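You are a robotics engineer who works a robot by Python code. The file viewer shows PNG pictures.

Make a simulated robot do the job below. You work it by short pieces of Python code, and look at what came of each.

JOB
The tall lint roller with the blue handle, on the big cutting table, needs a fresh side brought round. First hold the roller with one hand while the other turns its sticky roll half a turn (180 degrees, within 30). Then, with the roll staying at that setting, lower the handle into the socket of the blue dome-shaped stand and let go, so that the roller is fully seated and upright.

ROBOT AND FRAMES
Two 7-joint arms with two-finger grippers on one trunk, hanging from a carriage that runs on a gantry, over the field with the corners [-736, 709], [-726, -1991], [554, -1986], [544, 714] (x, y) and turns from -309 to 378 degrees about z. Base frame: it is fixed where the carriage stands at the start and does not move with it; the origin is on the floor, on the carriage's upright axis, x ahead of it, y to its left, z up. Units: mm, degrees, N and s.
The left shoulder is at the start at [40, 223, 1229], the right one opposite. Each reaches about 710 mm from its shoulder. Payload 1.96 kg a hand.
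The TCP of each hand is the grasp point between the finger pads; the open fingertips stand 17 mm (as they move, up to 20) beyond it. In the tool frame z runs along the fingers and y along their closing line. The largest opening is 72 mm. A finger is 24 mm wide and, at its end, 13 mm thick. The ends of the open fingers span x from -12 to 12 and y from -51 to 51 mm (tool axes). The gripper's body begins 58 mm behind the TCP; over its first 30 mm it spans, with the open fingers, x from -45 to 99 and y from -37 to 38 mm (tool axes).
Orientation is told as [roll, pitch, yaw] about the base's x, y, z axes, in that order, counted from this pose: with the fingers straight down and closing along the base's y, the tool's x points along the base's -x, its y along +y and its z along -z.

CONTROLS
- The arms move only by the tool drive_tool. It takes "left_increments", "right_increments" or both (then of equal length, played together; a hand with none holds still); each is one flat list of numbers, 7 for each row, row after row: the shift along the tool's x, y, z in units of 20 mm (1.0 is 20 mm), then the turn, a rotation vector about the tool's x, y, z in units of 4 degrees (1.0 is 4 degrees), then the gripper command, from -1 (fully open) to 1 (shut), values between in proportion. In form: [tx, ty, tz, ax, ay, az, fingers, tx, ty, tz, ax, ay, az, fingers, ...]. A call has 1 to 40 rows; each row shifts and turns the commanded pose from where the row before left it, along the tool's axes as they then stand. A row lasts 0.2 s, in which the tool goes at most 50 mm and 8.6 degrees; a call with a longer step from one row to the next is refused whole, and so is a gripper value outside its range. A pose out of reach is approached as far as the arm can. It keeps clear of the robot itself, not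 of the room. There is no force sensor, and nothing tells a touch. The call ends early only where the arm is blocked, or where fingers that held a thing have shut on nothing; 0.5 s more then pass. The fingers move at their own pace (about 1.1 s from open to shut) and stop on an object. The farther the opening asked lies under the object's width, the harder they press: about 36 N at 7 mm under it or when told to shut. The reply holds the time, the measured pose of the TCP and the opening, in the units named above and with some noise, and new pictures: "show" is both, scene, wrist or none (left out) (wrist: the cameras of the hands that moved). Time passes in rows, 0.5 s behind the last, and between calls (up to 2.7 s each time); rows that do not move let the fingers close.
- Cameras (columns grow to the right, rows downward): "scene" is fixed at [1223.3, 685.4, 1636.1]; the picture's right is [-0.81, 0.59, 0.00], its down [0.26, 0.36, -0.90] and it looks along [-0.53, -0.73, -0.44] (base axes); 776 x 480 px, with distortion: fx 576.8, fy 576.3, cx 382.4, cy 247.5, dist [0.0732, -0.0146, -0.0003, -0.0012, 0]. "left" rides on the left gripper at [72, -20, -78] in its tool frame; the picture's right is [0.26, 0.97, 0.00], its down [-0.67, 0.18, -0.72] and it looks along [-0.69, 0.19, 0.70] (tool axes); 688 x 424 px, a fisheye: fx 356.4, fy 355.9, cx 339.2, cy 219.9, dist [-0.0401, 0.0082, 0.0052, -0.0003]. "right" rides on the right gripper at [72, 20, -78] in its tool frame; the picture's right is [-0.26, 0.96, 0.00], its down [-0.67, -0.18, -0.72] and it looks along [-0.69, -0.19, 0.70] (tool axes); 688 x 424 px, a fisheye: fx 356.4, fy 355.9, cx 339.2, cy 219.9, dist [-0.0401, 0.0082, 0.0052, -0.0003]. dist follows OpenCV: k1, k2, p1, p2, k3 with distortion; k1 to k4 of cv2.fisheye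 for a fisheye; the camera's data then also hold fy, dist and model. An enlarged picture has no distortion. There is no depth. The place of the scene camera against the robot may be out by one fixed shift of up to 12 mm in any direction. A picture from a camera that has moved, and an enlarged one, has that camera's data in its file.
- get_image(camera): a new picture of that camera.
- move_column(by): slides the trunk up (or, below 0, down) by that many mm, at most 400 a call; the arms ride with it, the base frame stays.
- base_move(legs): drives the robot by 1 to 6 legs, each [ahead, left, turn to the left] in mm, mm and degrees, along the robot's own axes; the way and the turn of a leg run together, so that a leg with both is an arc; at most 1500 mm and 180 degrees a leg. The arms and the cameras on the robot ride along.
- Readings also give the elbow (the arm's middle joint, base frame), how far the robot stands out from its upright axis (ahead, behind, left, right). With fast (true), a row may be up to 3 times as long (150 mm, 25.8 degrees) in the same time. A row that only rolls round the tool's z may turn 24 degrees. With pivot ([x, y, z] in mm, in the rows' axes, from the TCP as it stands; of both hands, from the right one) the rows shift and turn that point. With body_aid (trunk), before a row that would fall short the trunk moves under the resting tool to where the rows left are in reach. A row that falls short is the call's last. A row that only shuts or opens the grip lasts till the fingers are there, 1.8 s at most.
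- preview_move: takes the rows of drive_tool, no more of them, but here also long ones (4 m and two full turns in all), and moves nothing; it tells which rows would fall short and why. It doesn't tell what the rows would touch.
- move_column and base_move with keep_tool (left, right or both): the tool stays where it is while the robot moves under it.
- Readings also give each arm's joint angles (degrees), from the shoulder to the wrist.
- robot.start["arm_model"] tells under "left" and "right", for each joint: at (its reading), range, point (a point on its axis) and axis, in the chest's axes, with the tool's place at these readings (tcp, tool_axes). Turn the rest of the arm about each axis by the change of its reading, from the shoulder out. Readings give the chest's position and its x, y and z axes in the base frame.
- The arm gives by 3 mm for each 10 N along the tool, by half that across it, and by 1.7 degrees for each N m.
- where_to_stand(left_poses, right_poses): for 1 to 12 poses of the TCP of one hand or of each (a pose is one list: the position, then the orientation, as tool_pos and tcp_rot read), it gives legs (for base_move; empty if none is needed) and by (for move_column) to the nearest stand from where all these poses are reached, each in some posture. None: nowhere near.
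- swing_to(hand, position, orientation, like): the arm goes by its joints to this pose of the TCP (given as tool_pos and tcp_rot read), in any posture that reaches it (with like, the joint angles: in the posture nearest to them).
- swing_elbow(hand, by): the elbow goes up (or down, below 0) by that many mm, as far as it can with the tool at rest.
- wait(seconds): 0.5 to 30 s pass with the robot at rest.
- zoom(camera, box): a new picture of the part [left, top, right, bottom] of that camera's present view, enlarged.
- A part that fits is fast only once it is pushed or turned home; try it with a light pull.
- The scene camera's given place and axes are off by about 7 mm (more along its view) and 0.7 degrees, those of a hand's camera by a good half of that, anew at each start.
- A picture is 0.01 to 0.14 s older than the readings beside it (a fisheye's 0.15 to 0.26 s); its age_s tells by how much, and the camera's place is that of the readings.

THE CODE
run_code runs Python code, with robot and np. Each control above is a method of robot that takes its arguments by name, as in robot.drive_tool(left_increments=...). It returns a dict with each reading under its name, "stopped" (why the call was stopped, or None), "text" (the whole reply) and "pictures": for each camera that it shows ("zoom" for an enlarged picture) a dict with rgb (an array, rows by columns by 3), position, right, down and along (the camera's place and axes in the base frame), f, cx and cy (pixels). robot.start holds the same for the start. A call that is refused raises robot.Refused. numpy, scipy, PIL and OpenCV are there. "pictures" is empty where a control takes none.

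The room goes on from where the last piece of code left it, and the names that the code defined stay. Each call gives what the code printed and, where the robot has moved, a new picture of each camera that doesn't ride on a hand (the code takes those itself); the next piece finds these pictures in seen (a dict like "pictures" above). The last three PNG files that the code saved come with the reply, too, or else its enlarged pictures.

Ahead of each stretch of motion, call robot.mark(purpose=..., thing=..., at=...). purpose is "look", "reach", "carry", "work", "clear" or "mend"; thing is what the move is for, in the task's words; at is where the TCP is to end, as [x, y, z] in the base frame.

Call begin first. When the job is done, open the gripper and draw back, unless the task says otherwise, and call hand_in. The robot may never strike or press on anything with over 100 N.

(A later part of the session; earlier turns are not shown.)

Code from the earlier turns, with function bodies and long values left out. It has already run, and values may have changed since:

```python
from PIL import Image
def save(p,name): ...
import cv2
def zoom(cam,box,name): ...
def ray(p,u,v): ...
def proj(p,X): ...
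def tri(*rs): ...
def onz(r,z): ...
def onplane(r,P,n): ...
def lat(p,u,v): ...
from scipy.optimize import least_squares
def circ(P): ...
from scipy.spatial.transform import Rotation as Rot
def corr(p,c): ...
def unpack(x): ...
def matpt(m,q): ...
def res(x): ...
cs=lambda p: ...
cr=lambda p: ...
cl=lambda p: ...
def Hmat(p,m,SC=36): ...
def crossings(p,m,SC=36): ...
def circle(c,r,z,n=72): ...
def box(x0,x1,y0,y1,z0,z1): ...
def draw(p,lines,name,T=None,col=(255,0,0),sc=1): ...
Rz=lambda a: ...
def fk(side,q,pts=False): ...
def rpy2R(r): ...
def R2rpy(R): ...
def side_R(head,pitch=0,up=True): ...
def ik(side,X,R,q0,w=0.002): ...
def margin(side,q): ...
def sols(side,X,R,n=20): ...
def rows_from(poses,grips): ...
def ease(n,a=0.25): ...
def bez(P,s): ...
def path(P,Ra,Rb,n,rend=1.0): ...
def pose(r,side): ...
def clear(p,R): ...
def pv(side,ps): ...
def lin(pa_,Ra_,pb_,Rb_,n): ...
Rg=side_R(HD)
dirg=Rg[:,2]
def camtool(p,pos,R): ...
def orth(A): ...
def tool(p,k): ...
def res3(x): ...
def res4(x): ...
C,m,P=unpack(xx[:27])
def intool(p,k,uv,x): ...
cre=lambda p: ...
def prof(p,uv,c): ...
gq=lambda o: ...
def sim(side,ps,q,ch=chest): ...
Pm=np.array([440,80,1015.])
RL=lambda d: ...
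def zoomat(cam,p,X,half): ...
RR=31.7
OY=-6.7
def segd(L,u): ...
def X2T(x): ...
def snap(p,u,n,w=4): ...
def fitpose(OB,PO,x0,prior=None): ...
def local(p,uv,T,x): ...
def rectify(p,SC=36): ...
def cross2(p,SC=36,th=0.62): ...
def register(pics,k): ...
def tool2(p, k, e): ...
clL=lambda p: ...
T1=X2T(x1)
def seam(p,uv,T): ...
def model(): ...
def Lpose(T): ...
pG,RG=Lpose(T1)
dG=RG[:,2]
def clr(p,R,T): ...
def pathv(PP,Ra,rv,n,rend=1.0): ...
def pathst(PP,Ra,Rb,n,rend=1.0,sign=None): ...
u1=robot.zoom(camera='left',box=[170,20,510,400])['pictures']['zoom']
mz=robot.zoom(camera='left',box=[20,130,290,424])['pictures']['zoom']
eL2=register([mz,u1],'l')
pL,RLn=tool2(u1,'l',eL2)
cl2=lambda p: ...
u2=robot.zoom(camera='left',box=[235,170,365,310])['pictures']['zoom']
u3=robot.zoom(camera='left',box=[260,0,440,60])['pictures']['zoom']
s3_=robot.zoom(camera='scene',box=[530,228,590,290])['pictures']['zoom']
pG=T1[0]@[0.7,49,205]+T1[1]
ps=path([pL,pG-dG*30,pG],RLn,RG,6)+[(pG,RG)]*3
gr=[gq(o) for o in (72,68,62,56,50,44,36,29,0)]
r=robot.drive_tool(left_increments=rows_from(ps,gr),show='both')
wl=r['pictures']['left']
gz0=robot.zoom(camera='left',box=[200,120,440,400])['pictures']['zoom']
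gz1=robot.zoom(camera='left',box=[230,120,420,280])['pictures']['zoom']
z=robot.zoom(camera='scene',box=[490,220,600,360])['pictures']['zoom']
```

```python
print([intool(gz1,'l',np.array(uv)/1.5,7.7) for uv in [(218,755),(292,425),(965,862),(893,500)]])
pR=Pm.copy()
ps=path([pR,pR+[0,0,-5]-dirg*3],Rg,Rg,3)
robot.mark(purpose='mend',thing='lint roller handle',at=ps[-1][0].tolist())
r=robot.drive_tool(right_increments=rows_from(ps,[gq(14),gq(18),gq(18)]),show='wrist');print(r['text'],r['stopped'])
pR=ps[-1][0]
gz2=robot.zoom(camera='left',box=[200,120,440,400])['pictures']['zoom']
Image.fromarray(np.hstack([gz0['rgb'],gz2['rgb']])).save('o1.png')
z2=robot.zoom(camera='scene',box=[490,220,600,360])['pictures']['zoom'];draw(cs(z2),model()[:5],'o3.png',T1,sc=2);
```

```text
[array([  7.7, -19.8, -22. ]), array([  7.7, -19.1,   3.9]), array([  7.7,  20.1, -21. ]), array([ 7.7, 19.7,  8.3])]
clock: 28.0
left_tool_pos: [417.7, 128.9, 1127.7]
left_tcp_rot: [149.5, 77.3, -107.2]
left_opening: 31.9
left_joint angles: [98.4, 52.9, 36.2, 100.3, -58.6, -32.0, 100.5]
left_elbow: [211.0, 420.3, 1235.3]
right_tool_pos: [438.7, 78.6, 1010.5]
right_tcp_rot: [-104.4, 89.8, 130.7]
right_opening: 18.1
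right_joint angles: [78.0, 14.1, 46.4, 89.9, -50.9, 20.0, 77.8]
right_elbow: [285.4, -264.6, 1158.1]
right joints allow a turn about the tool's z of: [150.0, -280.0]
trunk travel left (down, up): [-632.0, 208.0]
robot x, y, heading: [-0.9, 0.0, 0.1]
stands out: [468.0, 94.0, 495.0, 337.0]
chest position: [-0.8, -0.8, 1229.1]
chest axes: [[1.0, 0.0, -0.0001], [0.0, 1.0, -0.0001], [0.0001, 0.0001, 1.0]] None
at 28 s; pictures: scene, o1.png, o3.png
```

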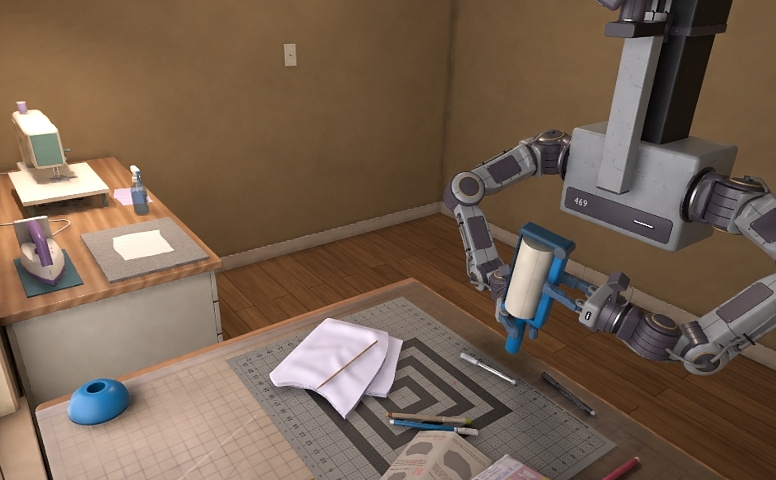

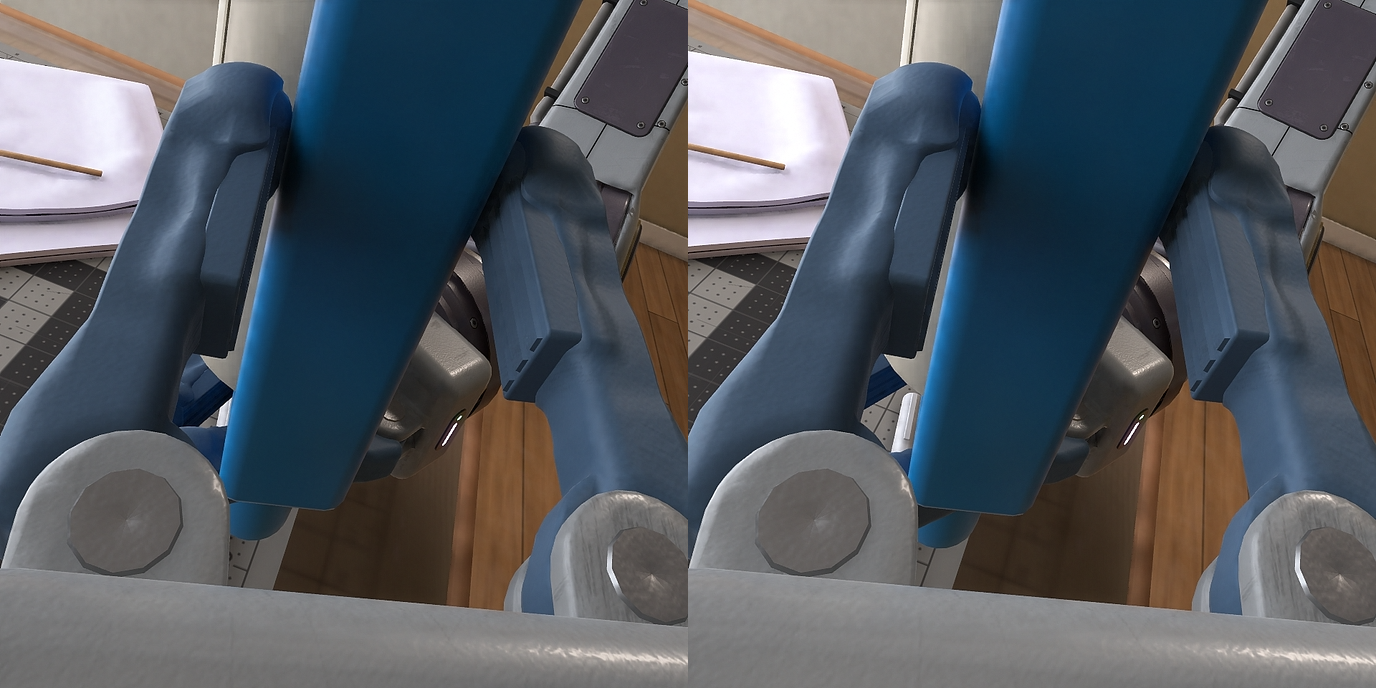

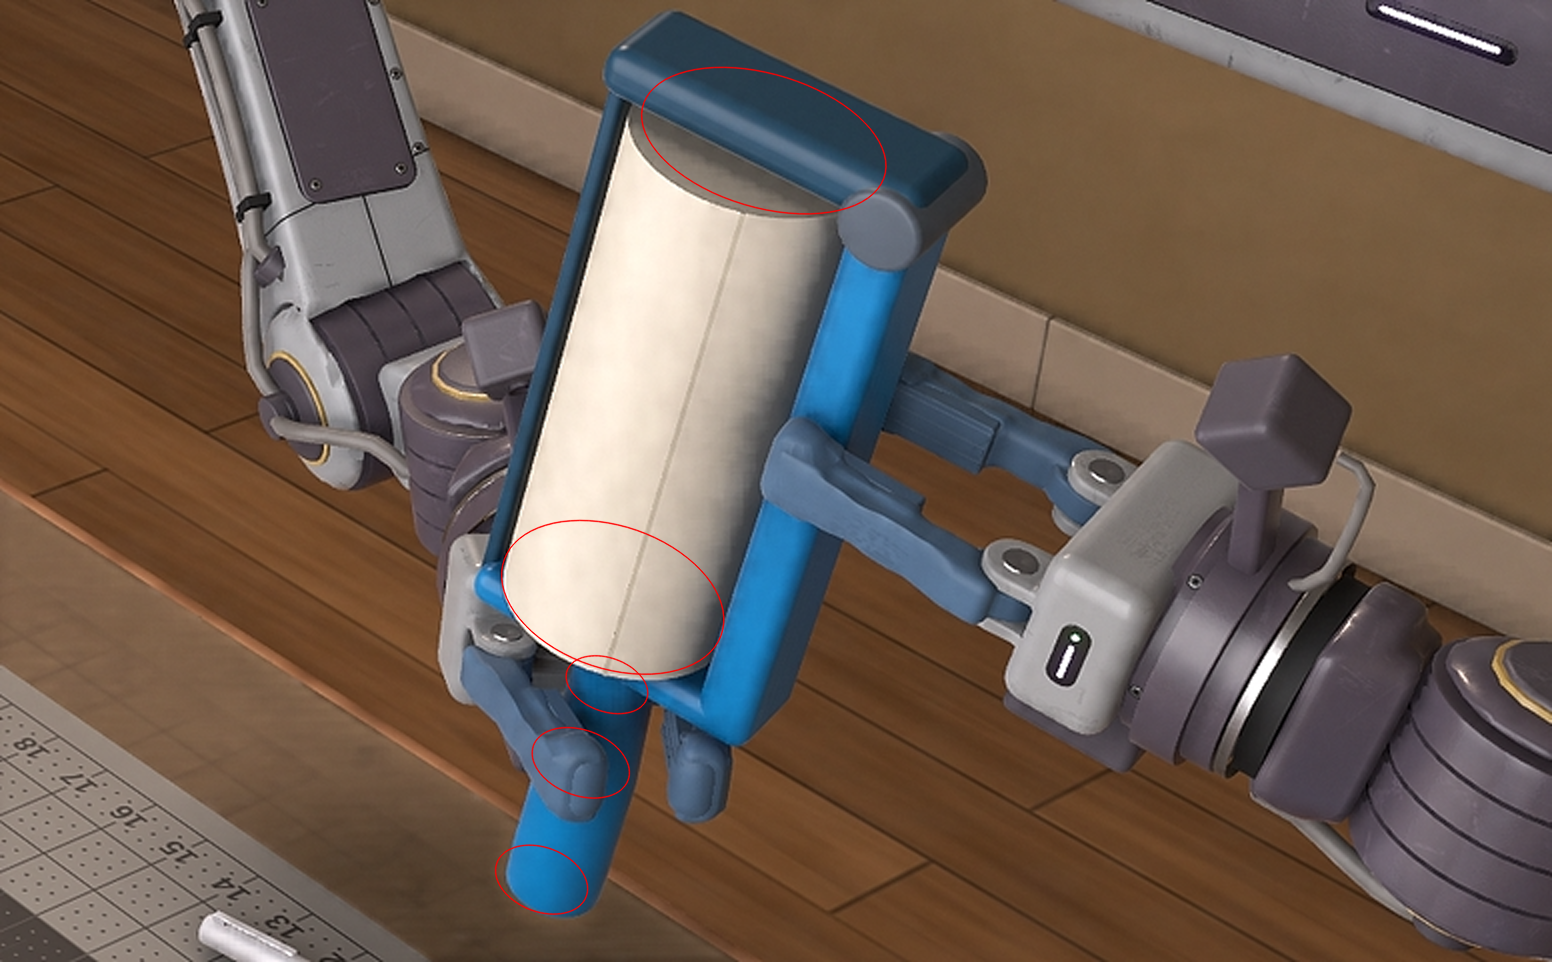

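```python
r=robot.wait(seconds=1.0);print(r['clock'],r['left_opening'],r['right_opening'])
gz3=robot.zoom(camera='left',box=[200,120,440,400])['pictures']['zoom']
Image.fromarray(np.hstack([g['rgb'][380:600,170:420] for g in (gz0,gz2,gz3)])).resize((1500,440)).save('o1.png')
z3=robot.zoom(camera='scene',box=[490,220,600,360])['pictures']['zoom'];draw(cs(z3),model()[:5],'o3.png',T1,sc=2);
```

```text
29.0 31.9 18.1
at 29 s; pictures: scene, o1.png, o3.png
```

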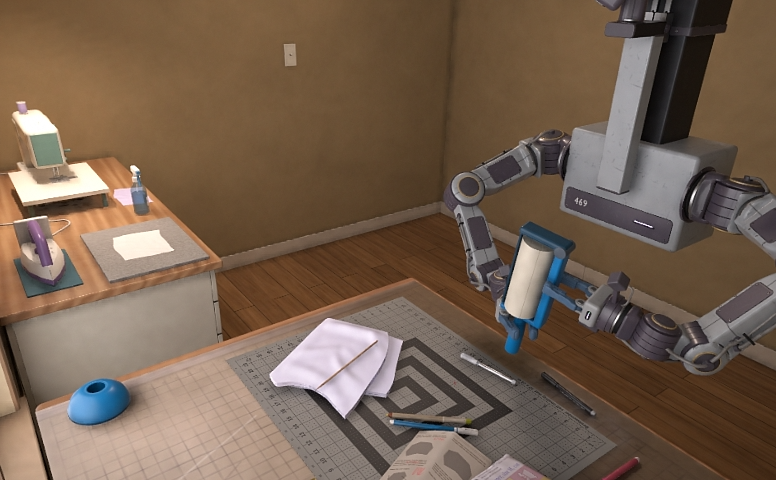

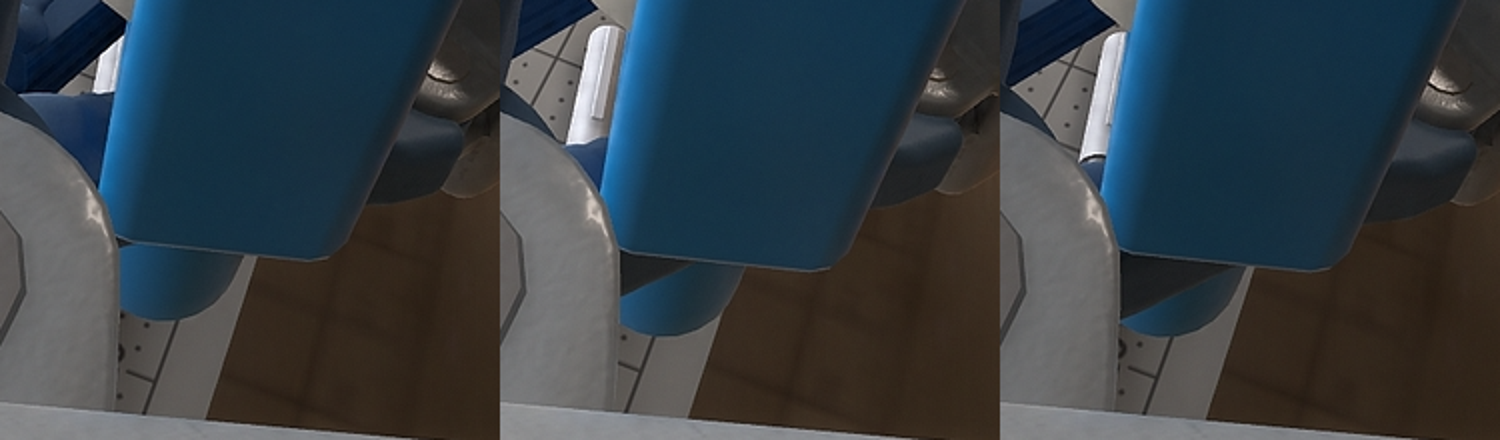

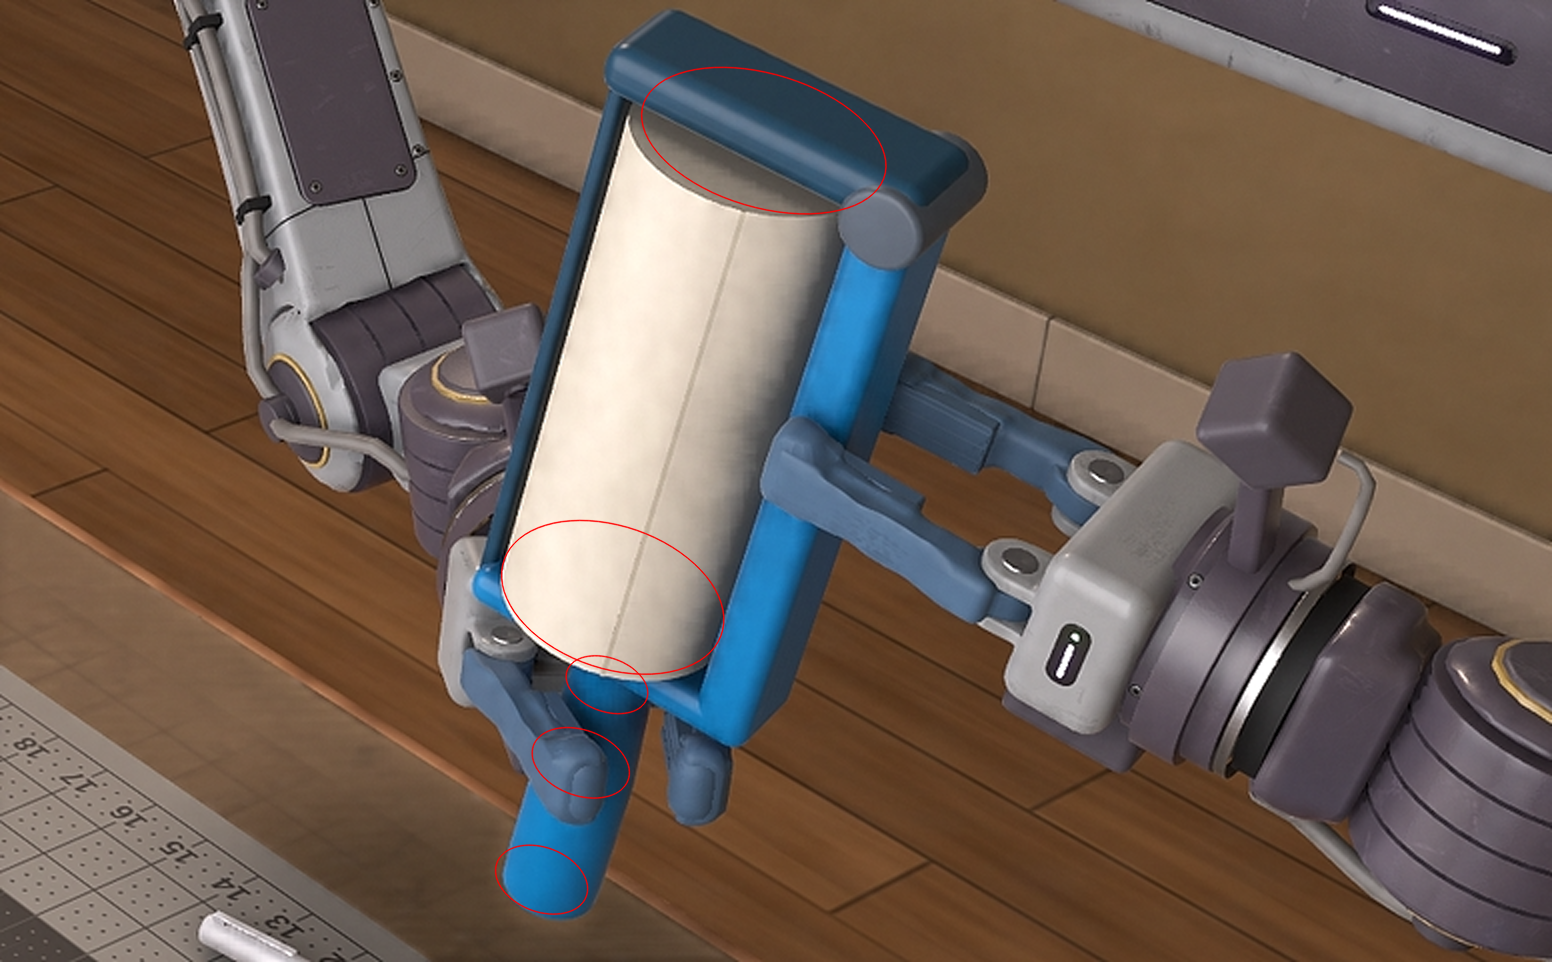

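```python
def handpts(op):
    th=np.radians((72-op)/2.2);c,s=np.cos(th),np.sin(th);o=[]
    prof_=[(38,17),(46,18),(52.5,7),(36,10),(33,0),(30,-10),(26.5,-21),(23,-30),(19,-42),(48,-10),(44,-25),(40,-42)]
    for y,z in prof_:
        a,b=y-25.2,z+52.3;y2=25.2+a*c-b*s;z2=-52.3+a*s+b*c
        o+=[[x,sg*y2,z2] for x in(-12,0,12) for sg in(-1,1)]
    o+=[[x,y,z] for x in(-21,0,21) for y in np.linspace(-38,38,9) for z in(-60,-70,-80)]
    o+=[[x,y,z] for x in(35,50) for y in(8,20) for z in(-80,-95)]+[[x,y,z] for x in(60,80,99) for y in(-2,10,20,30,42) for z in(-66,-80,-100)]
    return np.array(o,float)
def clr2(p,R,op,T):
    W=(handpts(op)@R.T+p-T[1])@T[0]
    bx=lambda lo,hi:np.linalg.norm(np.maximum(0,np.maximum(np.array(lo)-W,W-np.array(hi))),axis=1).min()
    cy=lambda c,r_,a,b:np.hypot(np.maximum(0,np.linalg.norm(W[:,:2]-c,axis=1)-r_),np.maximum(0,np.maximum(a-W[:,2],W[:,2]-b))).min()
    return np.round([cy([0,OY],RR,112,276),cy([0,0],14.3,0,97),bx([-15,-45,97],[15,46,108]),bx([-9,-46,100],[9,-42,279])],1)
qL=np.array(r['left_joint angles']);qR=np.array(r['right_joint angles'])
Rx=lambda a:Rot.from_euler('x',a,degrees=True).as_matrix()
piv=np.array([0,40,205.]);Rn=T1[0]@Rx(1.7);Tn=(Rn,T1[0]@(piv+[0.7,-1,-1])+T1[1]-Rn@piv)
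draw(cs(z3),model()[:5],'o1.png',Tn,sc=2)
INH=(RG.T@Tn[0],RG.T@(Tn[1]-pG))   # roller in the left tool's frame
def toolfor(T): R=T[0]@INH[0].T;return T[1]-R@INH[1],R
def rollerat(p,R): return (R@INH[0],p+R@INH[1])
Tw=(Rz(0),np.array([420,62,930.]));pw,Rw=toolfor(Tw);print(pw)
cc=Tw[0]@[0,OY,150]+Tw[1];Rs=side_R(90-21.5);pre=cc-Rs[:,2]*42
psR=[(pR,Rg)]*2+path([pR,pR-dirg*95+[0,0,-12],pre-Rs[:,2]*22-[0,0,25],pre],Rg,Rs,14)
psL=[(pG,RG)]*6+path([pG,pw],RG,Rw,10)
ops=[18,34,48,60]+[72]*13
for a,b,o in zip(psR,psL,[18,18,28,42,56]+[72]*12): print(a[0].round(0),clr2(*a,o,rollerat(*b)))
for zc_ in (10,13,16):
    for d in (-21.5,-25): print(zc_,d,[clr2(cc-side_R(90+d)[:,2]*zc_,side_R(90+d),o,Tw) for o in (72,64)])
rowsR=rows_from(psR,[gq(o) for o in ops[1:]]);rowsL=rows_from(psL,[1]*16)
print(robot.preview_move(right_increments=rowsR,left_increments=rowsL)['text'])
```

```text
[ 420.    112.03 1135.7 ]
[ 438.   78. 1010.] [11.4  0.   0.  10.4]
[ 438.   78. 1010.] [11.4  0.   0.  10.4]
[ 438.   78. 1010.] [11.4  0.   0.3 10.4]
[ 436.   74. 1010.] [15.   2.   1.4 11.9]
[ 430.   66. 1009.] [20.9  6.9  1.8 18.3]
[ 421.   52. 1009.] [23.2 15.3  5.5 19.4]
[ 412.   37. 1011.] [23.1 20.5 12.2 16.4]
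[ 405.   25. 1016.] [22.2 24.6  7.8 11.9]
[ 400.   16. 1023.] [20.7 30.1  5.7  6.6]
[ 398.   10. 1031.] [20.  35.1 10.6 10.2]
[ 397.    7. 1041.] [21.8 38.7 13.1 12.2]
[ 398.    6. 1050.] [21.8 40.6 13.  12.5]
[ 399.    7. 1060.] [20.2 43.4 13.3 12.7]
[ 402.   10. 1070.] [18.  47.  19.7 12.9]
[ 403.   13. 1076.] [15.7 50.1 26.4 12.6]
[ 404.   15. 1079.] [14.3 52.  29.9 13. ]
[ 405.   16. 1080.] [13.8 52.6 31.1 13.3]
10 -21.5 [array([ 2.8, 45.5, 30. ,  4.3]), array([ 0. , 43.9, 30. ,  2.5])]
10 -25 [array([ 2.8, 45.4, 30. ,  1.9]), array([ 0. , 43.8, 30. ,  0.1])]
13 -21.5 [array([ 3.8, 45.8, 30.2,  3.8]), array([ 0.4, 44.2, 30.1,  1.9])]
13 -25 [array([ 3.8, 45.7, 30.1,  2.8]), array([ 0.4, 44.1, 30. ,  1.9])]
16 -21.5 [array([ 4.8, 46.3, 30.2,  5.3]), array([ 0.8, 44.4, 30. ,  4.1])]
16 -25 [array([ 4.8, 46.1, 30. ,  5.4]), array([ 0.8, 44.3, 30. ,  4.6])]
every row is in reach
at 29 s; pictures: scene, o1.png
```

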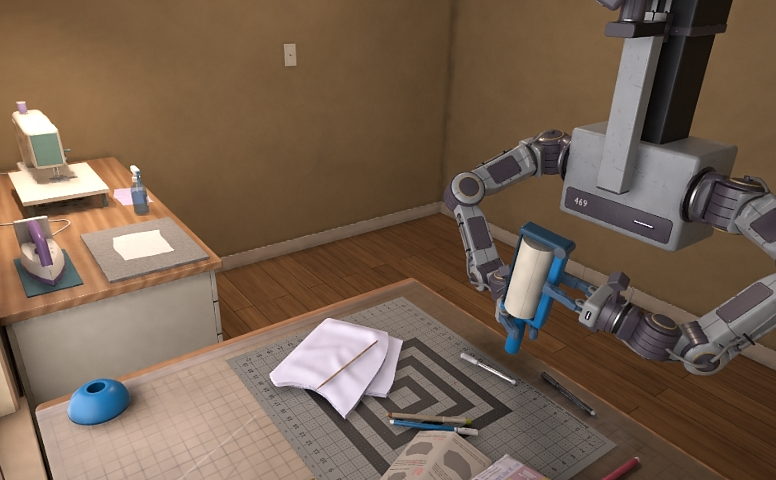

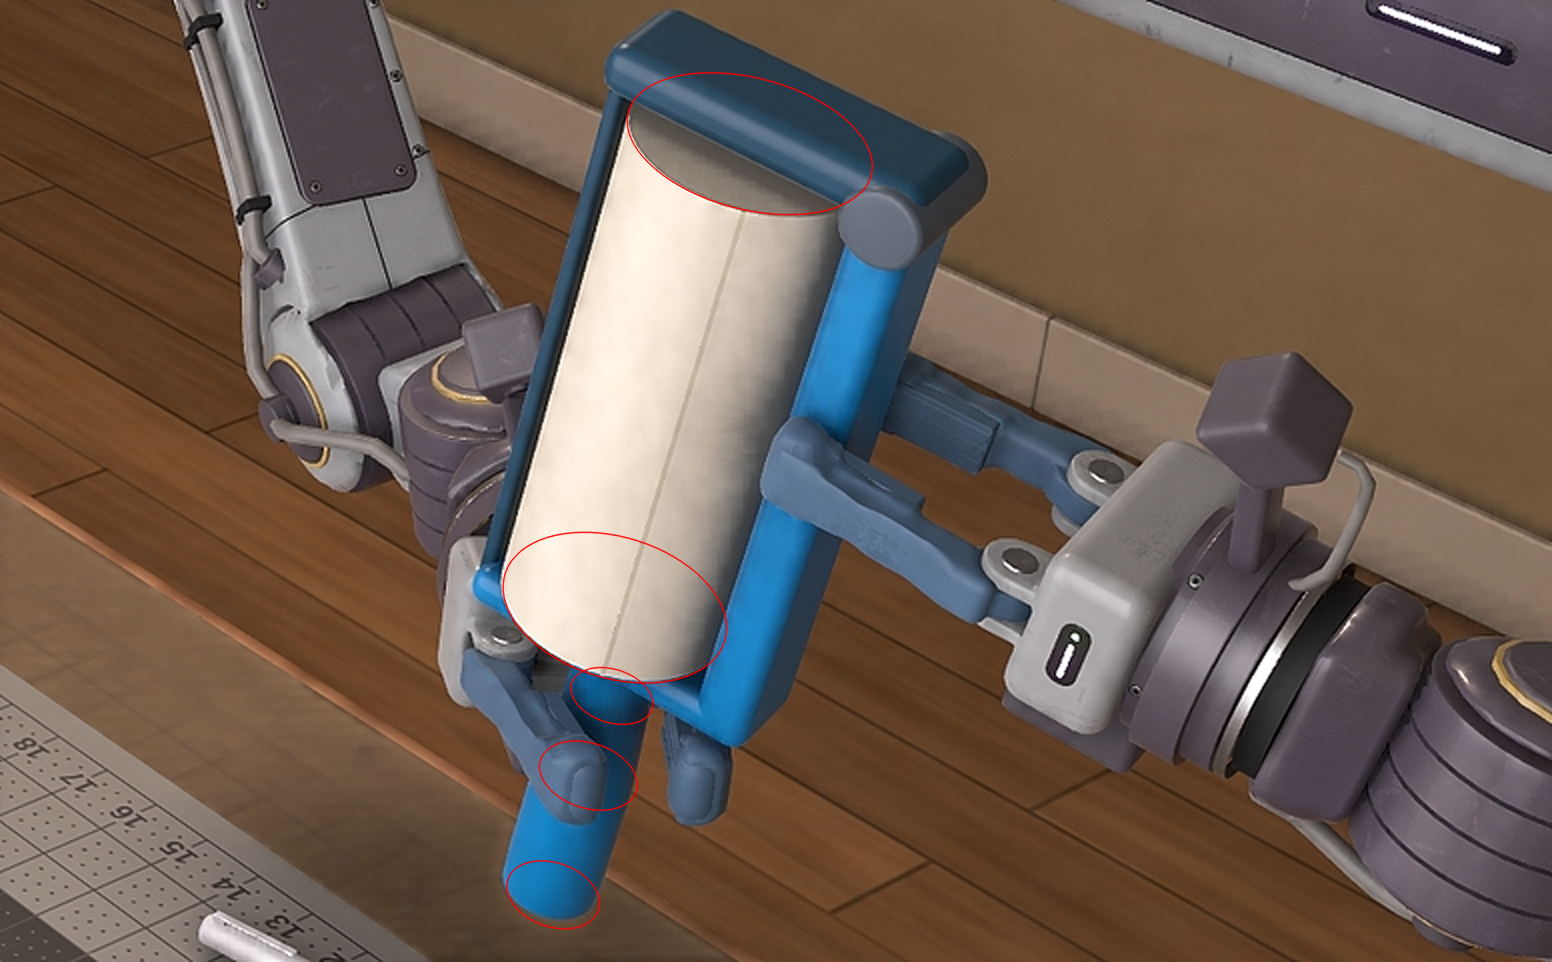

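```python
Rn=T1[0]@Rx(1.25);Tn=(Rn,T1[0]@(piv+[0.5,-1.2,-0.5])+T1[1]-Rn@piv)
INH=(RG.T@Tn[0],RG.T@(Tn[1]-pG));pw,Rw=toolfor(Tw)
pre=cc-Rs[:,2]*46
a0=pR+[0,0,-4]
psR=[(pR,Rg),(pR+[0,0,-1.5],Rg)]+path([a0,a0-dirg*110+[0,0,-22],pre-Rs[:,2]*30-[0,0,40],pre],Rg,Rs,15)
psL=[(pG,RG)]*6+path([pG,pG*0.5+pw*0.5+[0,10,0],pw],RG,Rw,11)
ops=[18,38,54,68]+[72]*14
print(np.array([clr2(*a,o,rollerat(*b)).min() for a,b,o in zip(psR,psL,[18,18,28,42,56]+[72]*13)]))
rowsR=rows_from(psR,[gq(o) for o in ops[1:]]);rowsL=rows_from(psL,[1]*17)
robot.mark(purpose='reach',thing='sticky roll',at=(cc-Rs[:,2]*14).tolist())
r=robot.drive_tool(right_increments=rowsR,left_increments=rowsL,show='wrist');print(r['text'],r['stopped'])
wl=r['pictures']['left'];wr=r['pictures']['right']
print(tool(wl,'l')[0],pw,tool(wr,'r')[0],pre)
draw(cl(wl),model()[:5],'o1.png',Tw,sc=2);draw(cr(wr),model(),'o2.png',Tw,sc=2)
z=robot.zoom(camera='scene',box=[470,215,600,370])['pictures']['zoom'];draw(cs(z),model()[:5],'o3.png',Tw,sc=2);
```

```text
[ 0.   0.   0.   2.9  7.5 12.9 21.5 21.6 20.1 20.6 23.  24.8 23.7 20.8 17.1 15.2 13.9 13.5]
clock: 32.9
left_tool_pos: [422.8, 114.7, 1135.2]
left_tcp_rot: [174.3, 88.6, -95.9]
left_opening: 31.9
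left_joint angles: [103.1, 46.4, 37.2, 89.9, -55.0, -46.3, 104.9]
left_elbow: [231.2, 399.6, 1252.2]
right_tool_pos: [402.6, 13.1, 1081.2]
right_tcp_rot: [-23.5, 89.9, -135.1]
right_opening: 71.9
right_joint angles: [97.4, 30.2, 36.4, 110.0, -50.0, 4.0, 81.1]
right_elbow: [272.0, -341.2, 1235.8]
left joints allow a turn about the tool's z of: [290.0, -120.0]
right joints allow a turn about the tool's z of: [100.0, -260.0]
trunk travel left (down, up): [-632.0, 208.0]
robot x, y, heading: [-0.9, 0.0, 0.1]
stands out: [468.0, 94.0, 473.0, 411.0]
chest position: [-0.8, -0.7, 1229.1]
chest axes: [[1.0, 0.0, -0.0001], [0.0, 1.0, 0.0], [0.0001, 0.0, 1.0]] None
[ 421.97  115.77 1135.36] [ 420.2   112.21 1135.28] [ 401.84   12.33 1079.79] [ 403.14   12.5  1080.  ]
at 33 s; pictures: scene, o1.png, o2.png, o3.png
```

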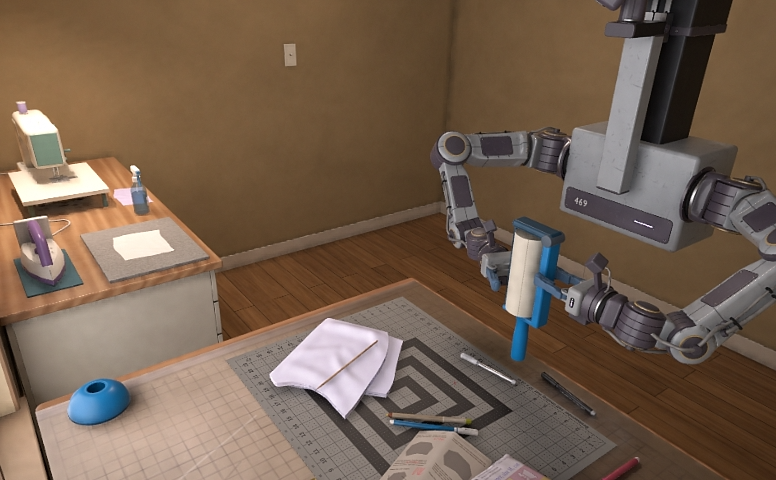

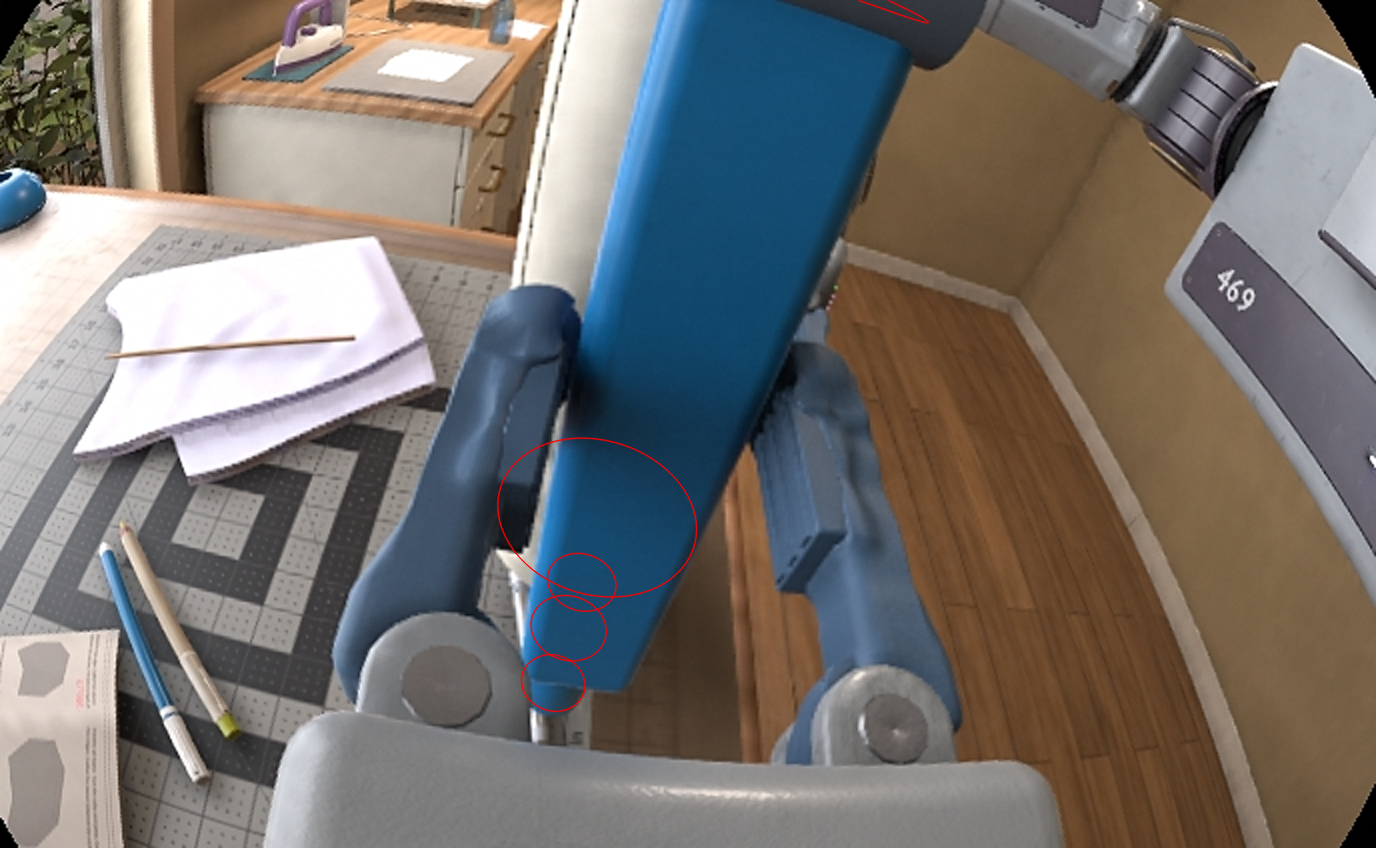

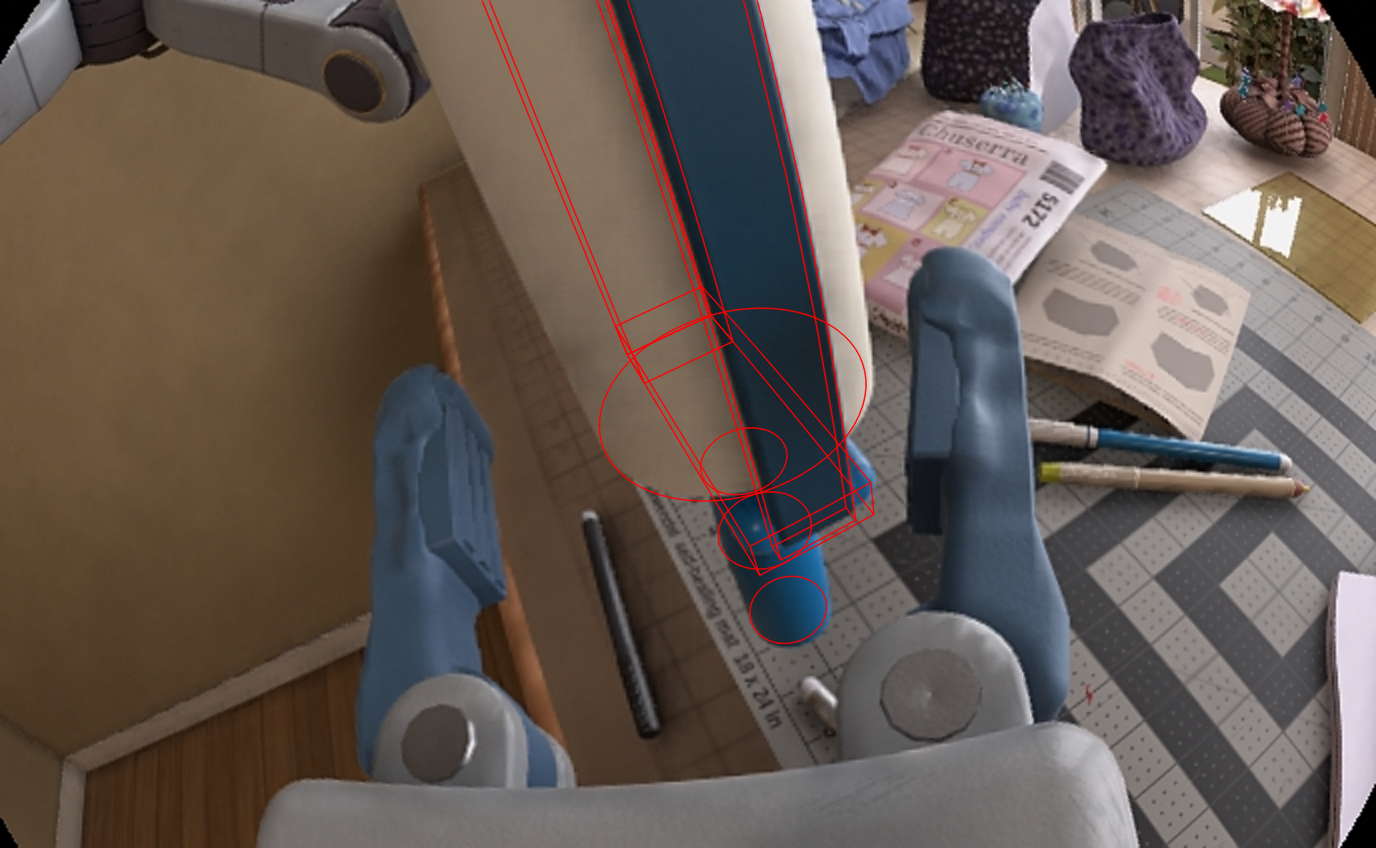

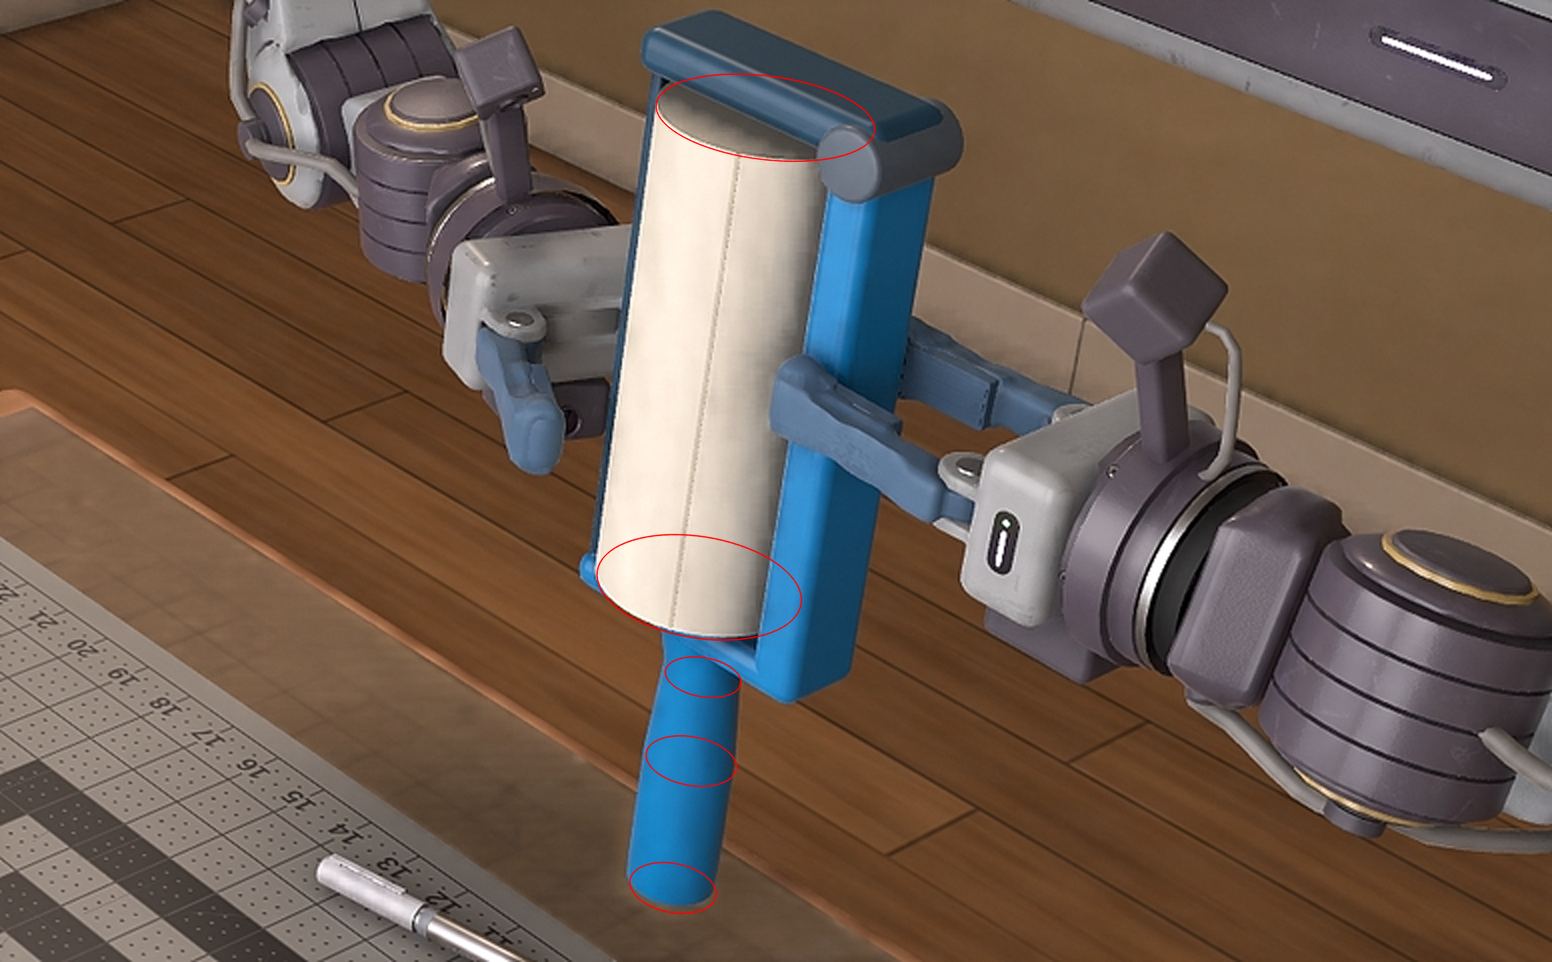

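```python
CIR={'top':((0,OY),RR,275.5),'bot':((0,OY),RR,112.5),'foot':((0,0),13.9,0.3)}
def fpts(p,T,f):
    R,t=T
    if f[0] in CIR:
        c,r_,h=CIR[f[0]];a=np.radians(np.array(f[1],float));P=np.c_[c[0]+r_*np.cos(a),c[1]+r_*np.sin(a),np.full(len(a),h)];D=np.c_[-np.sin(a),np.cos(a),0*a]
    else:
        c,r_=((0,OY),RR) if f[0]=='sil' else ((0,0),14.3)
        o=(R.T@(p['position']-t))[:2]-c;a=np.arctan2(o[1],o[0])+f[2]*np.arccos(r_/np.linalg.norm(o));h=np.array(f[1],float)
        P=np.c_[0*h+c[0]+r_*np.cos(a),0*h+c[1]+r_*np.sin(a),h];D=np.c_[0*h,0*h,0*h+1]
    W=P@R.T+t;u=proj(p,W);d=proj(p,(P+0.2*D)@R.T+t)-u;d/=np.linalg.norm(d,axis=1)[:,None]
    return u,np.c_[-d[:,1],d[:,0]],((W-p['position'])@p['along'])/p['f']
def autofit(VF,x0,prior=(.02,.02,.02,.05,.05,5),wmm=(3,1.5,1)):
    x=np.array(x0,float);x0=x.copy()
    for w in wmm:
        S=[]
        for p,f in VF:
            u,n,k=fpts(p,X2T(x),f);hh,ww=p['rgb'].shape[:2];ok=(u[:,0]>4)&(u[:,0]<ww-5)&(u[:,1]>4)&(u[:,1]<hh-5)
            S.append((np.array([snap(p,a,b,w/c) if o else a for a,b,c,o in zip(u,n,k,ok)]),ok))
        def rs(x):
            o=[]
            for (p,f),(s,ok) in zip(VF,S):
                u,n,k=fpts(p,X2T(x),f);o+=list((((s-u)*n).sum(1)*k)[ok])
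            return np.r_[o,(x-x0)*prior]
        so=least_squares(rs,x,loss='cauchy',f_scale=0.4);x=so.x
    return x,so.fun[:-6],S
def showfit(p,VF,S,T,name,sc=1.5):
    im=draw(p,model()[:5],None,T,sc=sc)
    for (q,f),(s,ok) in zip(VF,S):
        if q['rgb'] is p['rgb']:
            for a in s[ok]: cv2.circle(im,tuple(((a+.5)*sc-.5).round().astype(int)),2,(0,255,0),-1)
    Image.fromarray(im).save(name)
ar=np.arange
v1=cr(robot.zoom(camera='right',box=[200,0,460,340])['pictures']['zoom'])
VF=[(v1,('sil',ar(118,215,8),1)),(v1,('sil',ar(118,215,8),-1)),(v1,('bot',ar(-170,-115,6))),(v1,('bot',ar(-55,-34,5))),(v1,('foot',ar(-170,-30,12)))]
xr,f_,S=autofit(VF,[*Tw[1],0,0,0]);print(xr,np.median(np.abs(f_)));Tr=X2T(xr);showfit(v1,VF,S,Tr,'o1.png')
def uncorr_tool(p,k):
    # tool pose that belongs to a corrected picture
    Rm=np.stack([p['right'],p['down'],p['along']],1)@Rot.from_rotvec(np.radians(C[k][3:])).as_matrix().T
    q={'position':p['position']-Rm@C[k][:3],'right':Rm[:,0],'down':Rm[:,1],'along':Rm[:,2]};return tool(q,k)
t_,R_=uncorr_tool(v1,'r');print('roll centre in tool',R_.T@(Tr[0]@[0,OY,150]+Tr[1]-t_),'axis',R_.T@Tr[0][:,2]*57.3)
zs=cs(z)
SF=lambda p:[(p,('top',ar(-35,75,8))),(p,('bot',ar(-35,75,8))),(p,('foot',ar(-35,115,12))),(p,('hs',ar(10,52,6),1)),(p,('hs',ar(10,52,6),-1))]
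xs,f_,S=autofit(SF(zs)+VF,xr);print(xs,np.median(np.abs(f_)));showfit(zs,SF(zs)+VF,S,X2T(xs),'o2.png',2)
print('seam',seam(zs,(737/2,156/2),X2T(xs)),seam(zs,(671/2,630/2),X2T(xs)))
```

```text
[419.77  56.96 934.31  -0.63   0.24  -0.  ] 0.03940165122259066
roll centre in tool [ 4.77  2.7  43.6 ] axis [57.3  -0.04  0.43]
[419.27  59.91 931.35  -0.45   0.43   0.  ] 0.23549308918219486
seam (29.1, 275) (29.2, 112)
at 33 s; pictures: o1.png, o2.png
```

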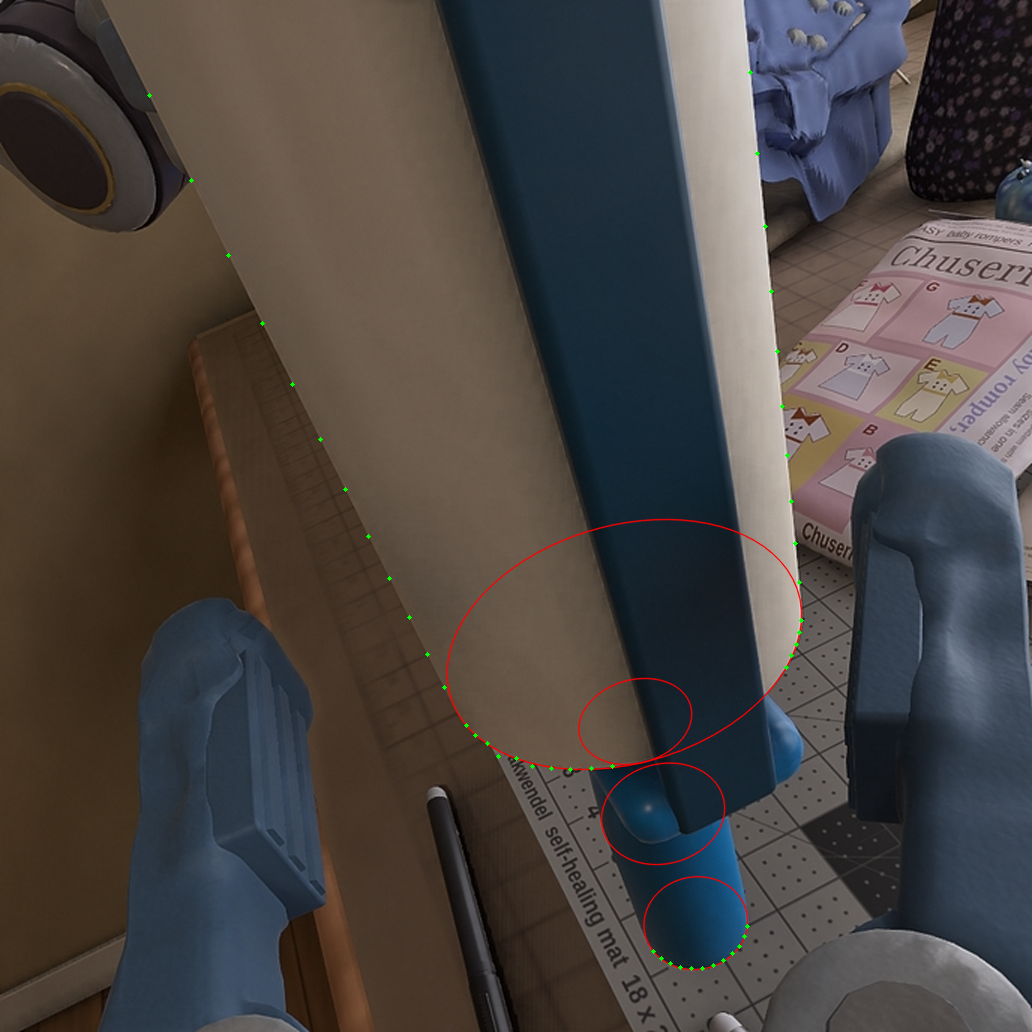

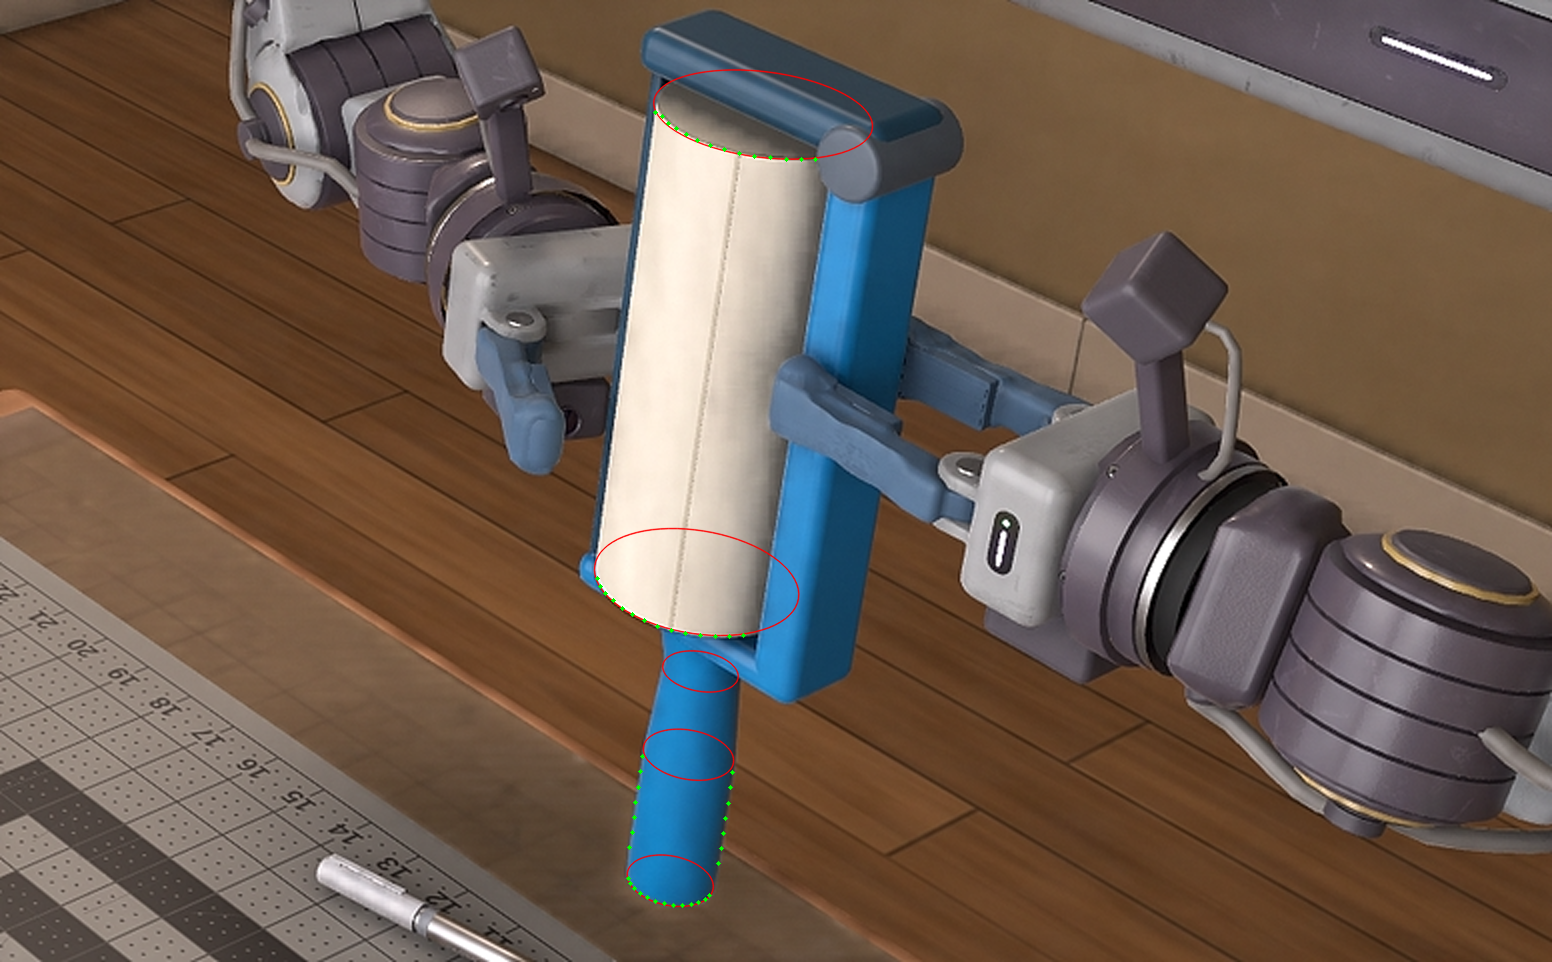

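```python
def oncyl(p,uv,T,rad):
    o,d=ray(p,*uv);o=T[0].T@(o-T[1])-[0,OY,0];d=T[0].T@d
    a=d[:2]@d[:2];b=o[:2]@d[:2];c=o[:2]@o[:2]-rad**2;t=(-b-np.sqrt(max(0,b*b-a*c)))/a;X=o+d*t
    return round(float(np.degrees(np.arctan2(X[1],X[0]))),1)
print('blade edges',[oncyl(v1,np.array(uv)/1.5,Tr,39.5) for uv in [(455,0),(662,0),(676,810),(775,785)]])
ZC=13
cc=pre+Rs@[0,2.4,45]
RS=lambda d:side_R(90+d)
PS=lambda d:(cc-RS(d)[:,2]*ZC,RS(d))
ps=path([pre,PS(-21.5)[0]-Rs[:,2]*18,PS(-21.5)[0]],Rs,Rs,5)+[PS(-21.5)]
robot.mark(purpose='reach',thing='sticky roll',at=PS(-21.5)[0].tolist())
r=robot.drive_tool(right_increments=rows_from(ps,[-1]*5+[gq(56)]),show='wrist');print(r['text'],r['stopped'])
def check(r,d):
    v=cr(robot.zoom(camera='right',box=[170,20,540,380])['pictures']['zoom']);save(v,'o1.png')
    g=robot.zoom(camera='left',box=[200,120,440,400])['pictures']['zoom']
    zz=robot.zoom(camera='scene',box=[470,215,600,370])['pictures']['zoom']
    Image.fromarray(np.hstack([v['rgb'],g['rgb']])).save('o1.png');draw(cs(zz),model()[:5],'o2.png',X2T(xs),sc=2)
    return v,g,cs(zz)
v2,g4,zs2=check(r,-21.5)
```

```text
blade edges [-101.9, -78.7, -102.6, -79.1]
clock: 35.5
left_tool_pos: [422.7, 114.9, 1135.0]
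left_tcp_rot: [169.7, 88.6, -100.5]
left_opening: 31.9
left_joint angles: [103.2, 46.4, 37.1, 90.0, -54.9, -46.3, 104.9]
left_elbow: [231.2, 399.6, 1252.2]
right_tool_pos: [416.2, 42.5, 1079.5]
right_tcp_rot: [-37.1, 89.8, -148.6]
right_opening: 64.2
right_joint angles: [95.7, 24.7, 40.0, 104.3, -48.0, 6.5, 84.7]
right_elbow: [285.7, -312.9, 1232.0]
right joints allow a turn about the tool's z of: [100.0, -270.0]
trunk travel left (down, up): [-632.0, 208.0]
robot x, y, heading: [-0.9, 0.0, 0.1]
stands out: [468.0, 94.0, 473.0, 385.0]
chest position: [-0.8, -0.7, 1229.1]
chest axes: [[1.0, 0.0, -0.0001], [0.0, 1.0, 0.0], [0.0001, 0.0, 1.0]] None
at 36 s; pictures: scene, o1.png, o2.png
```

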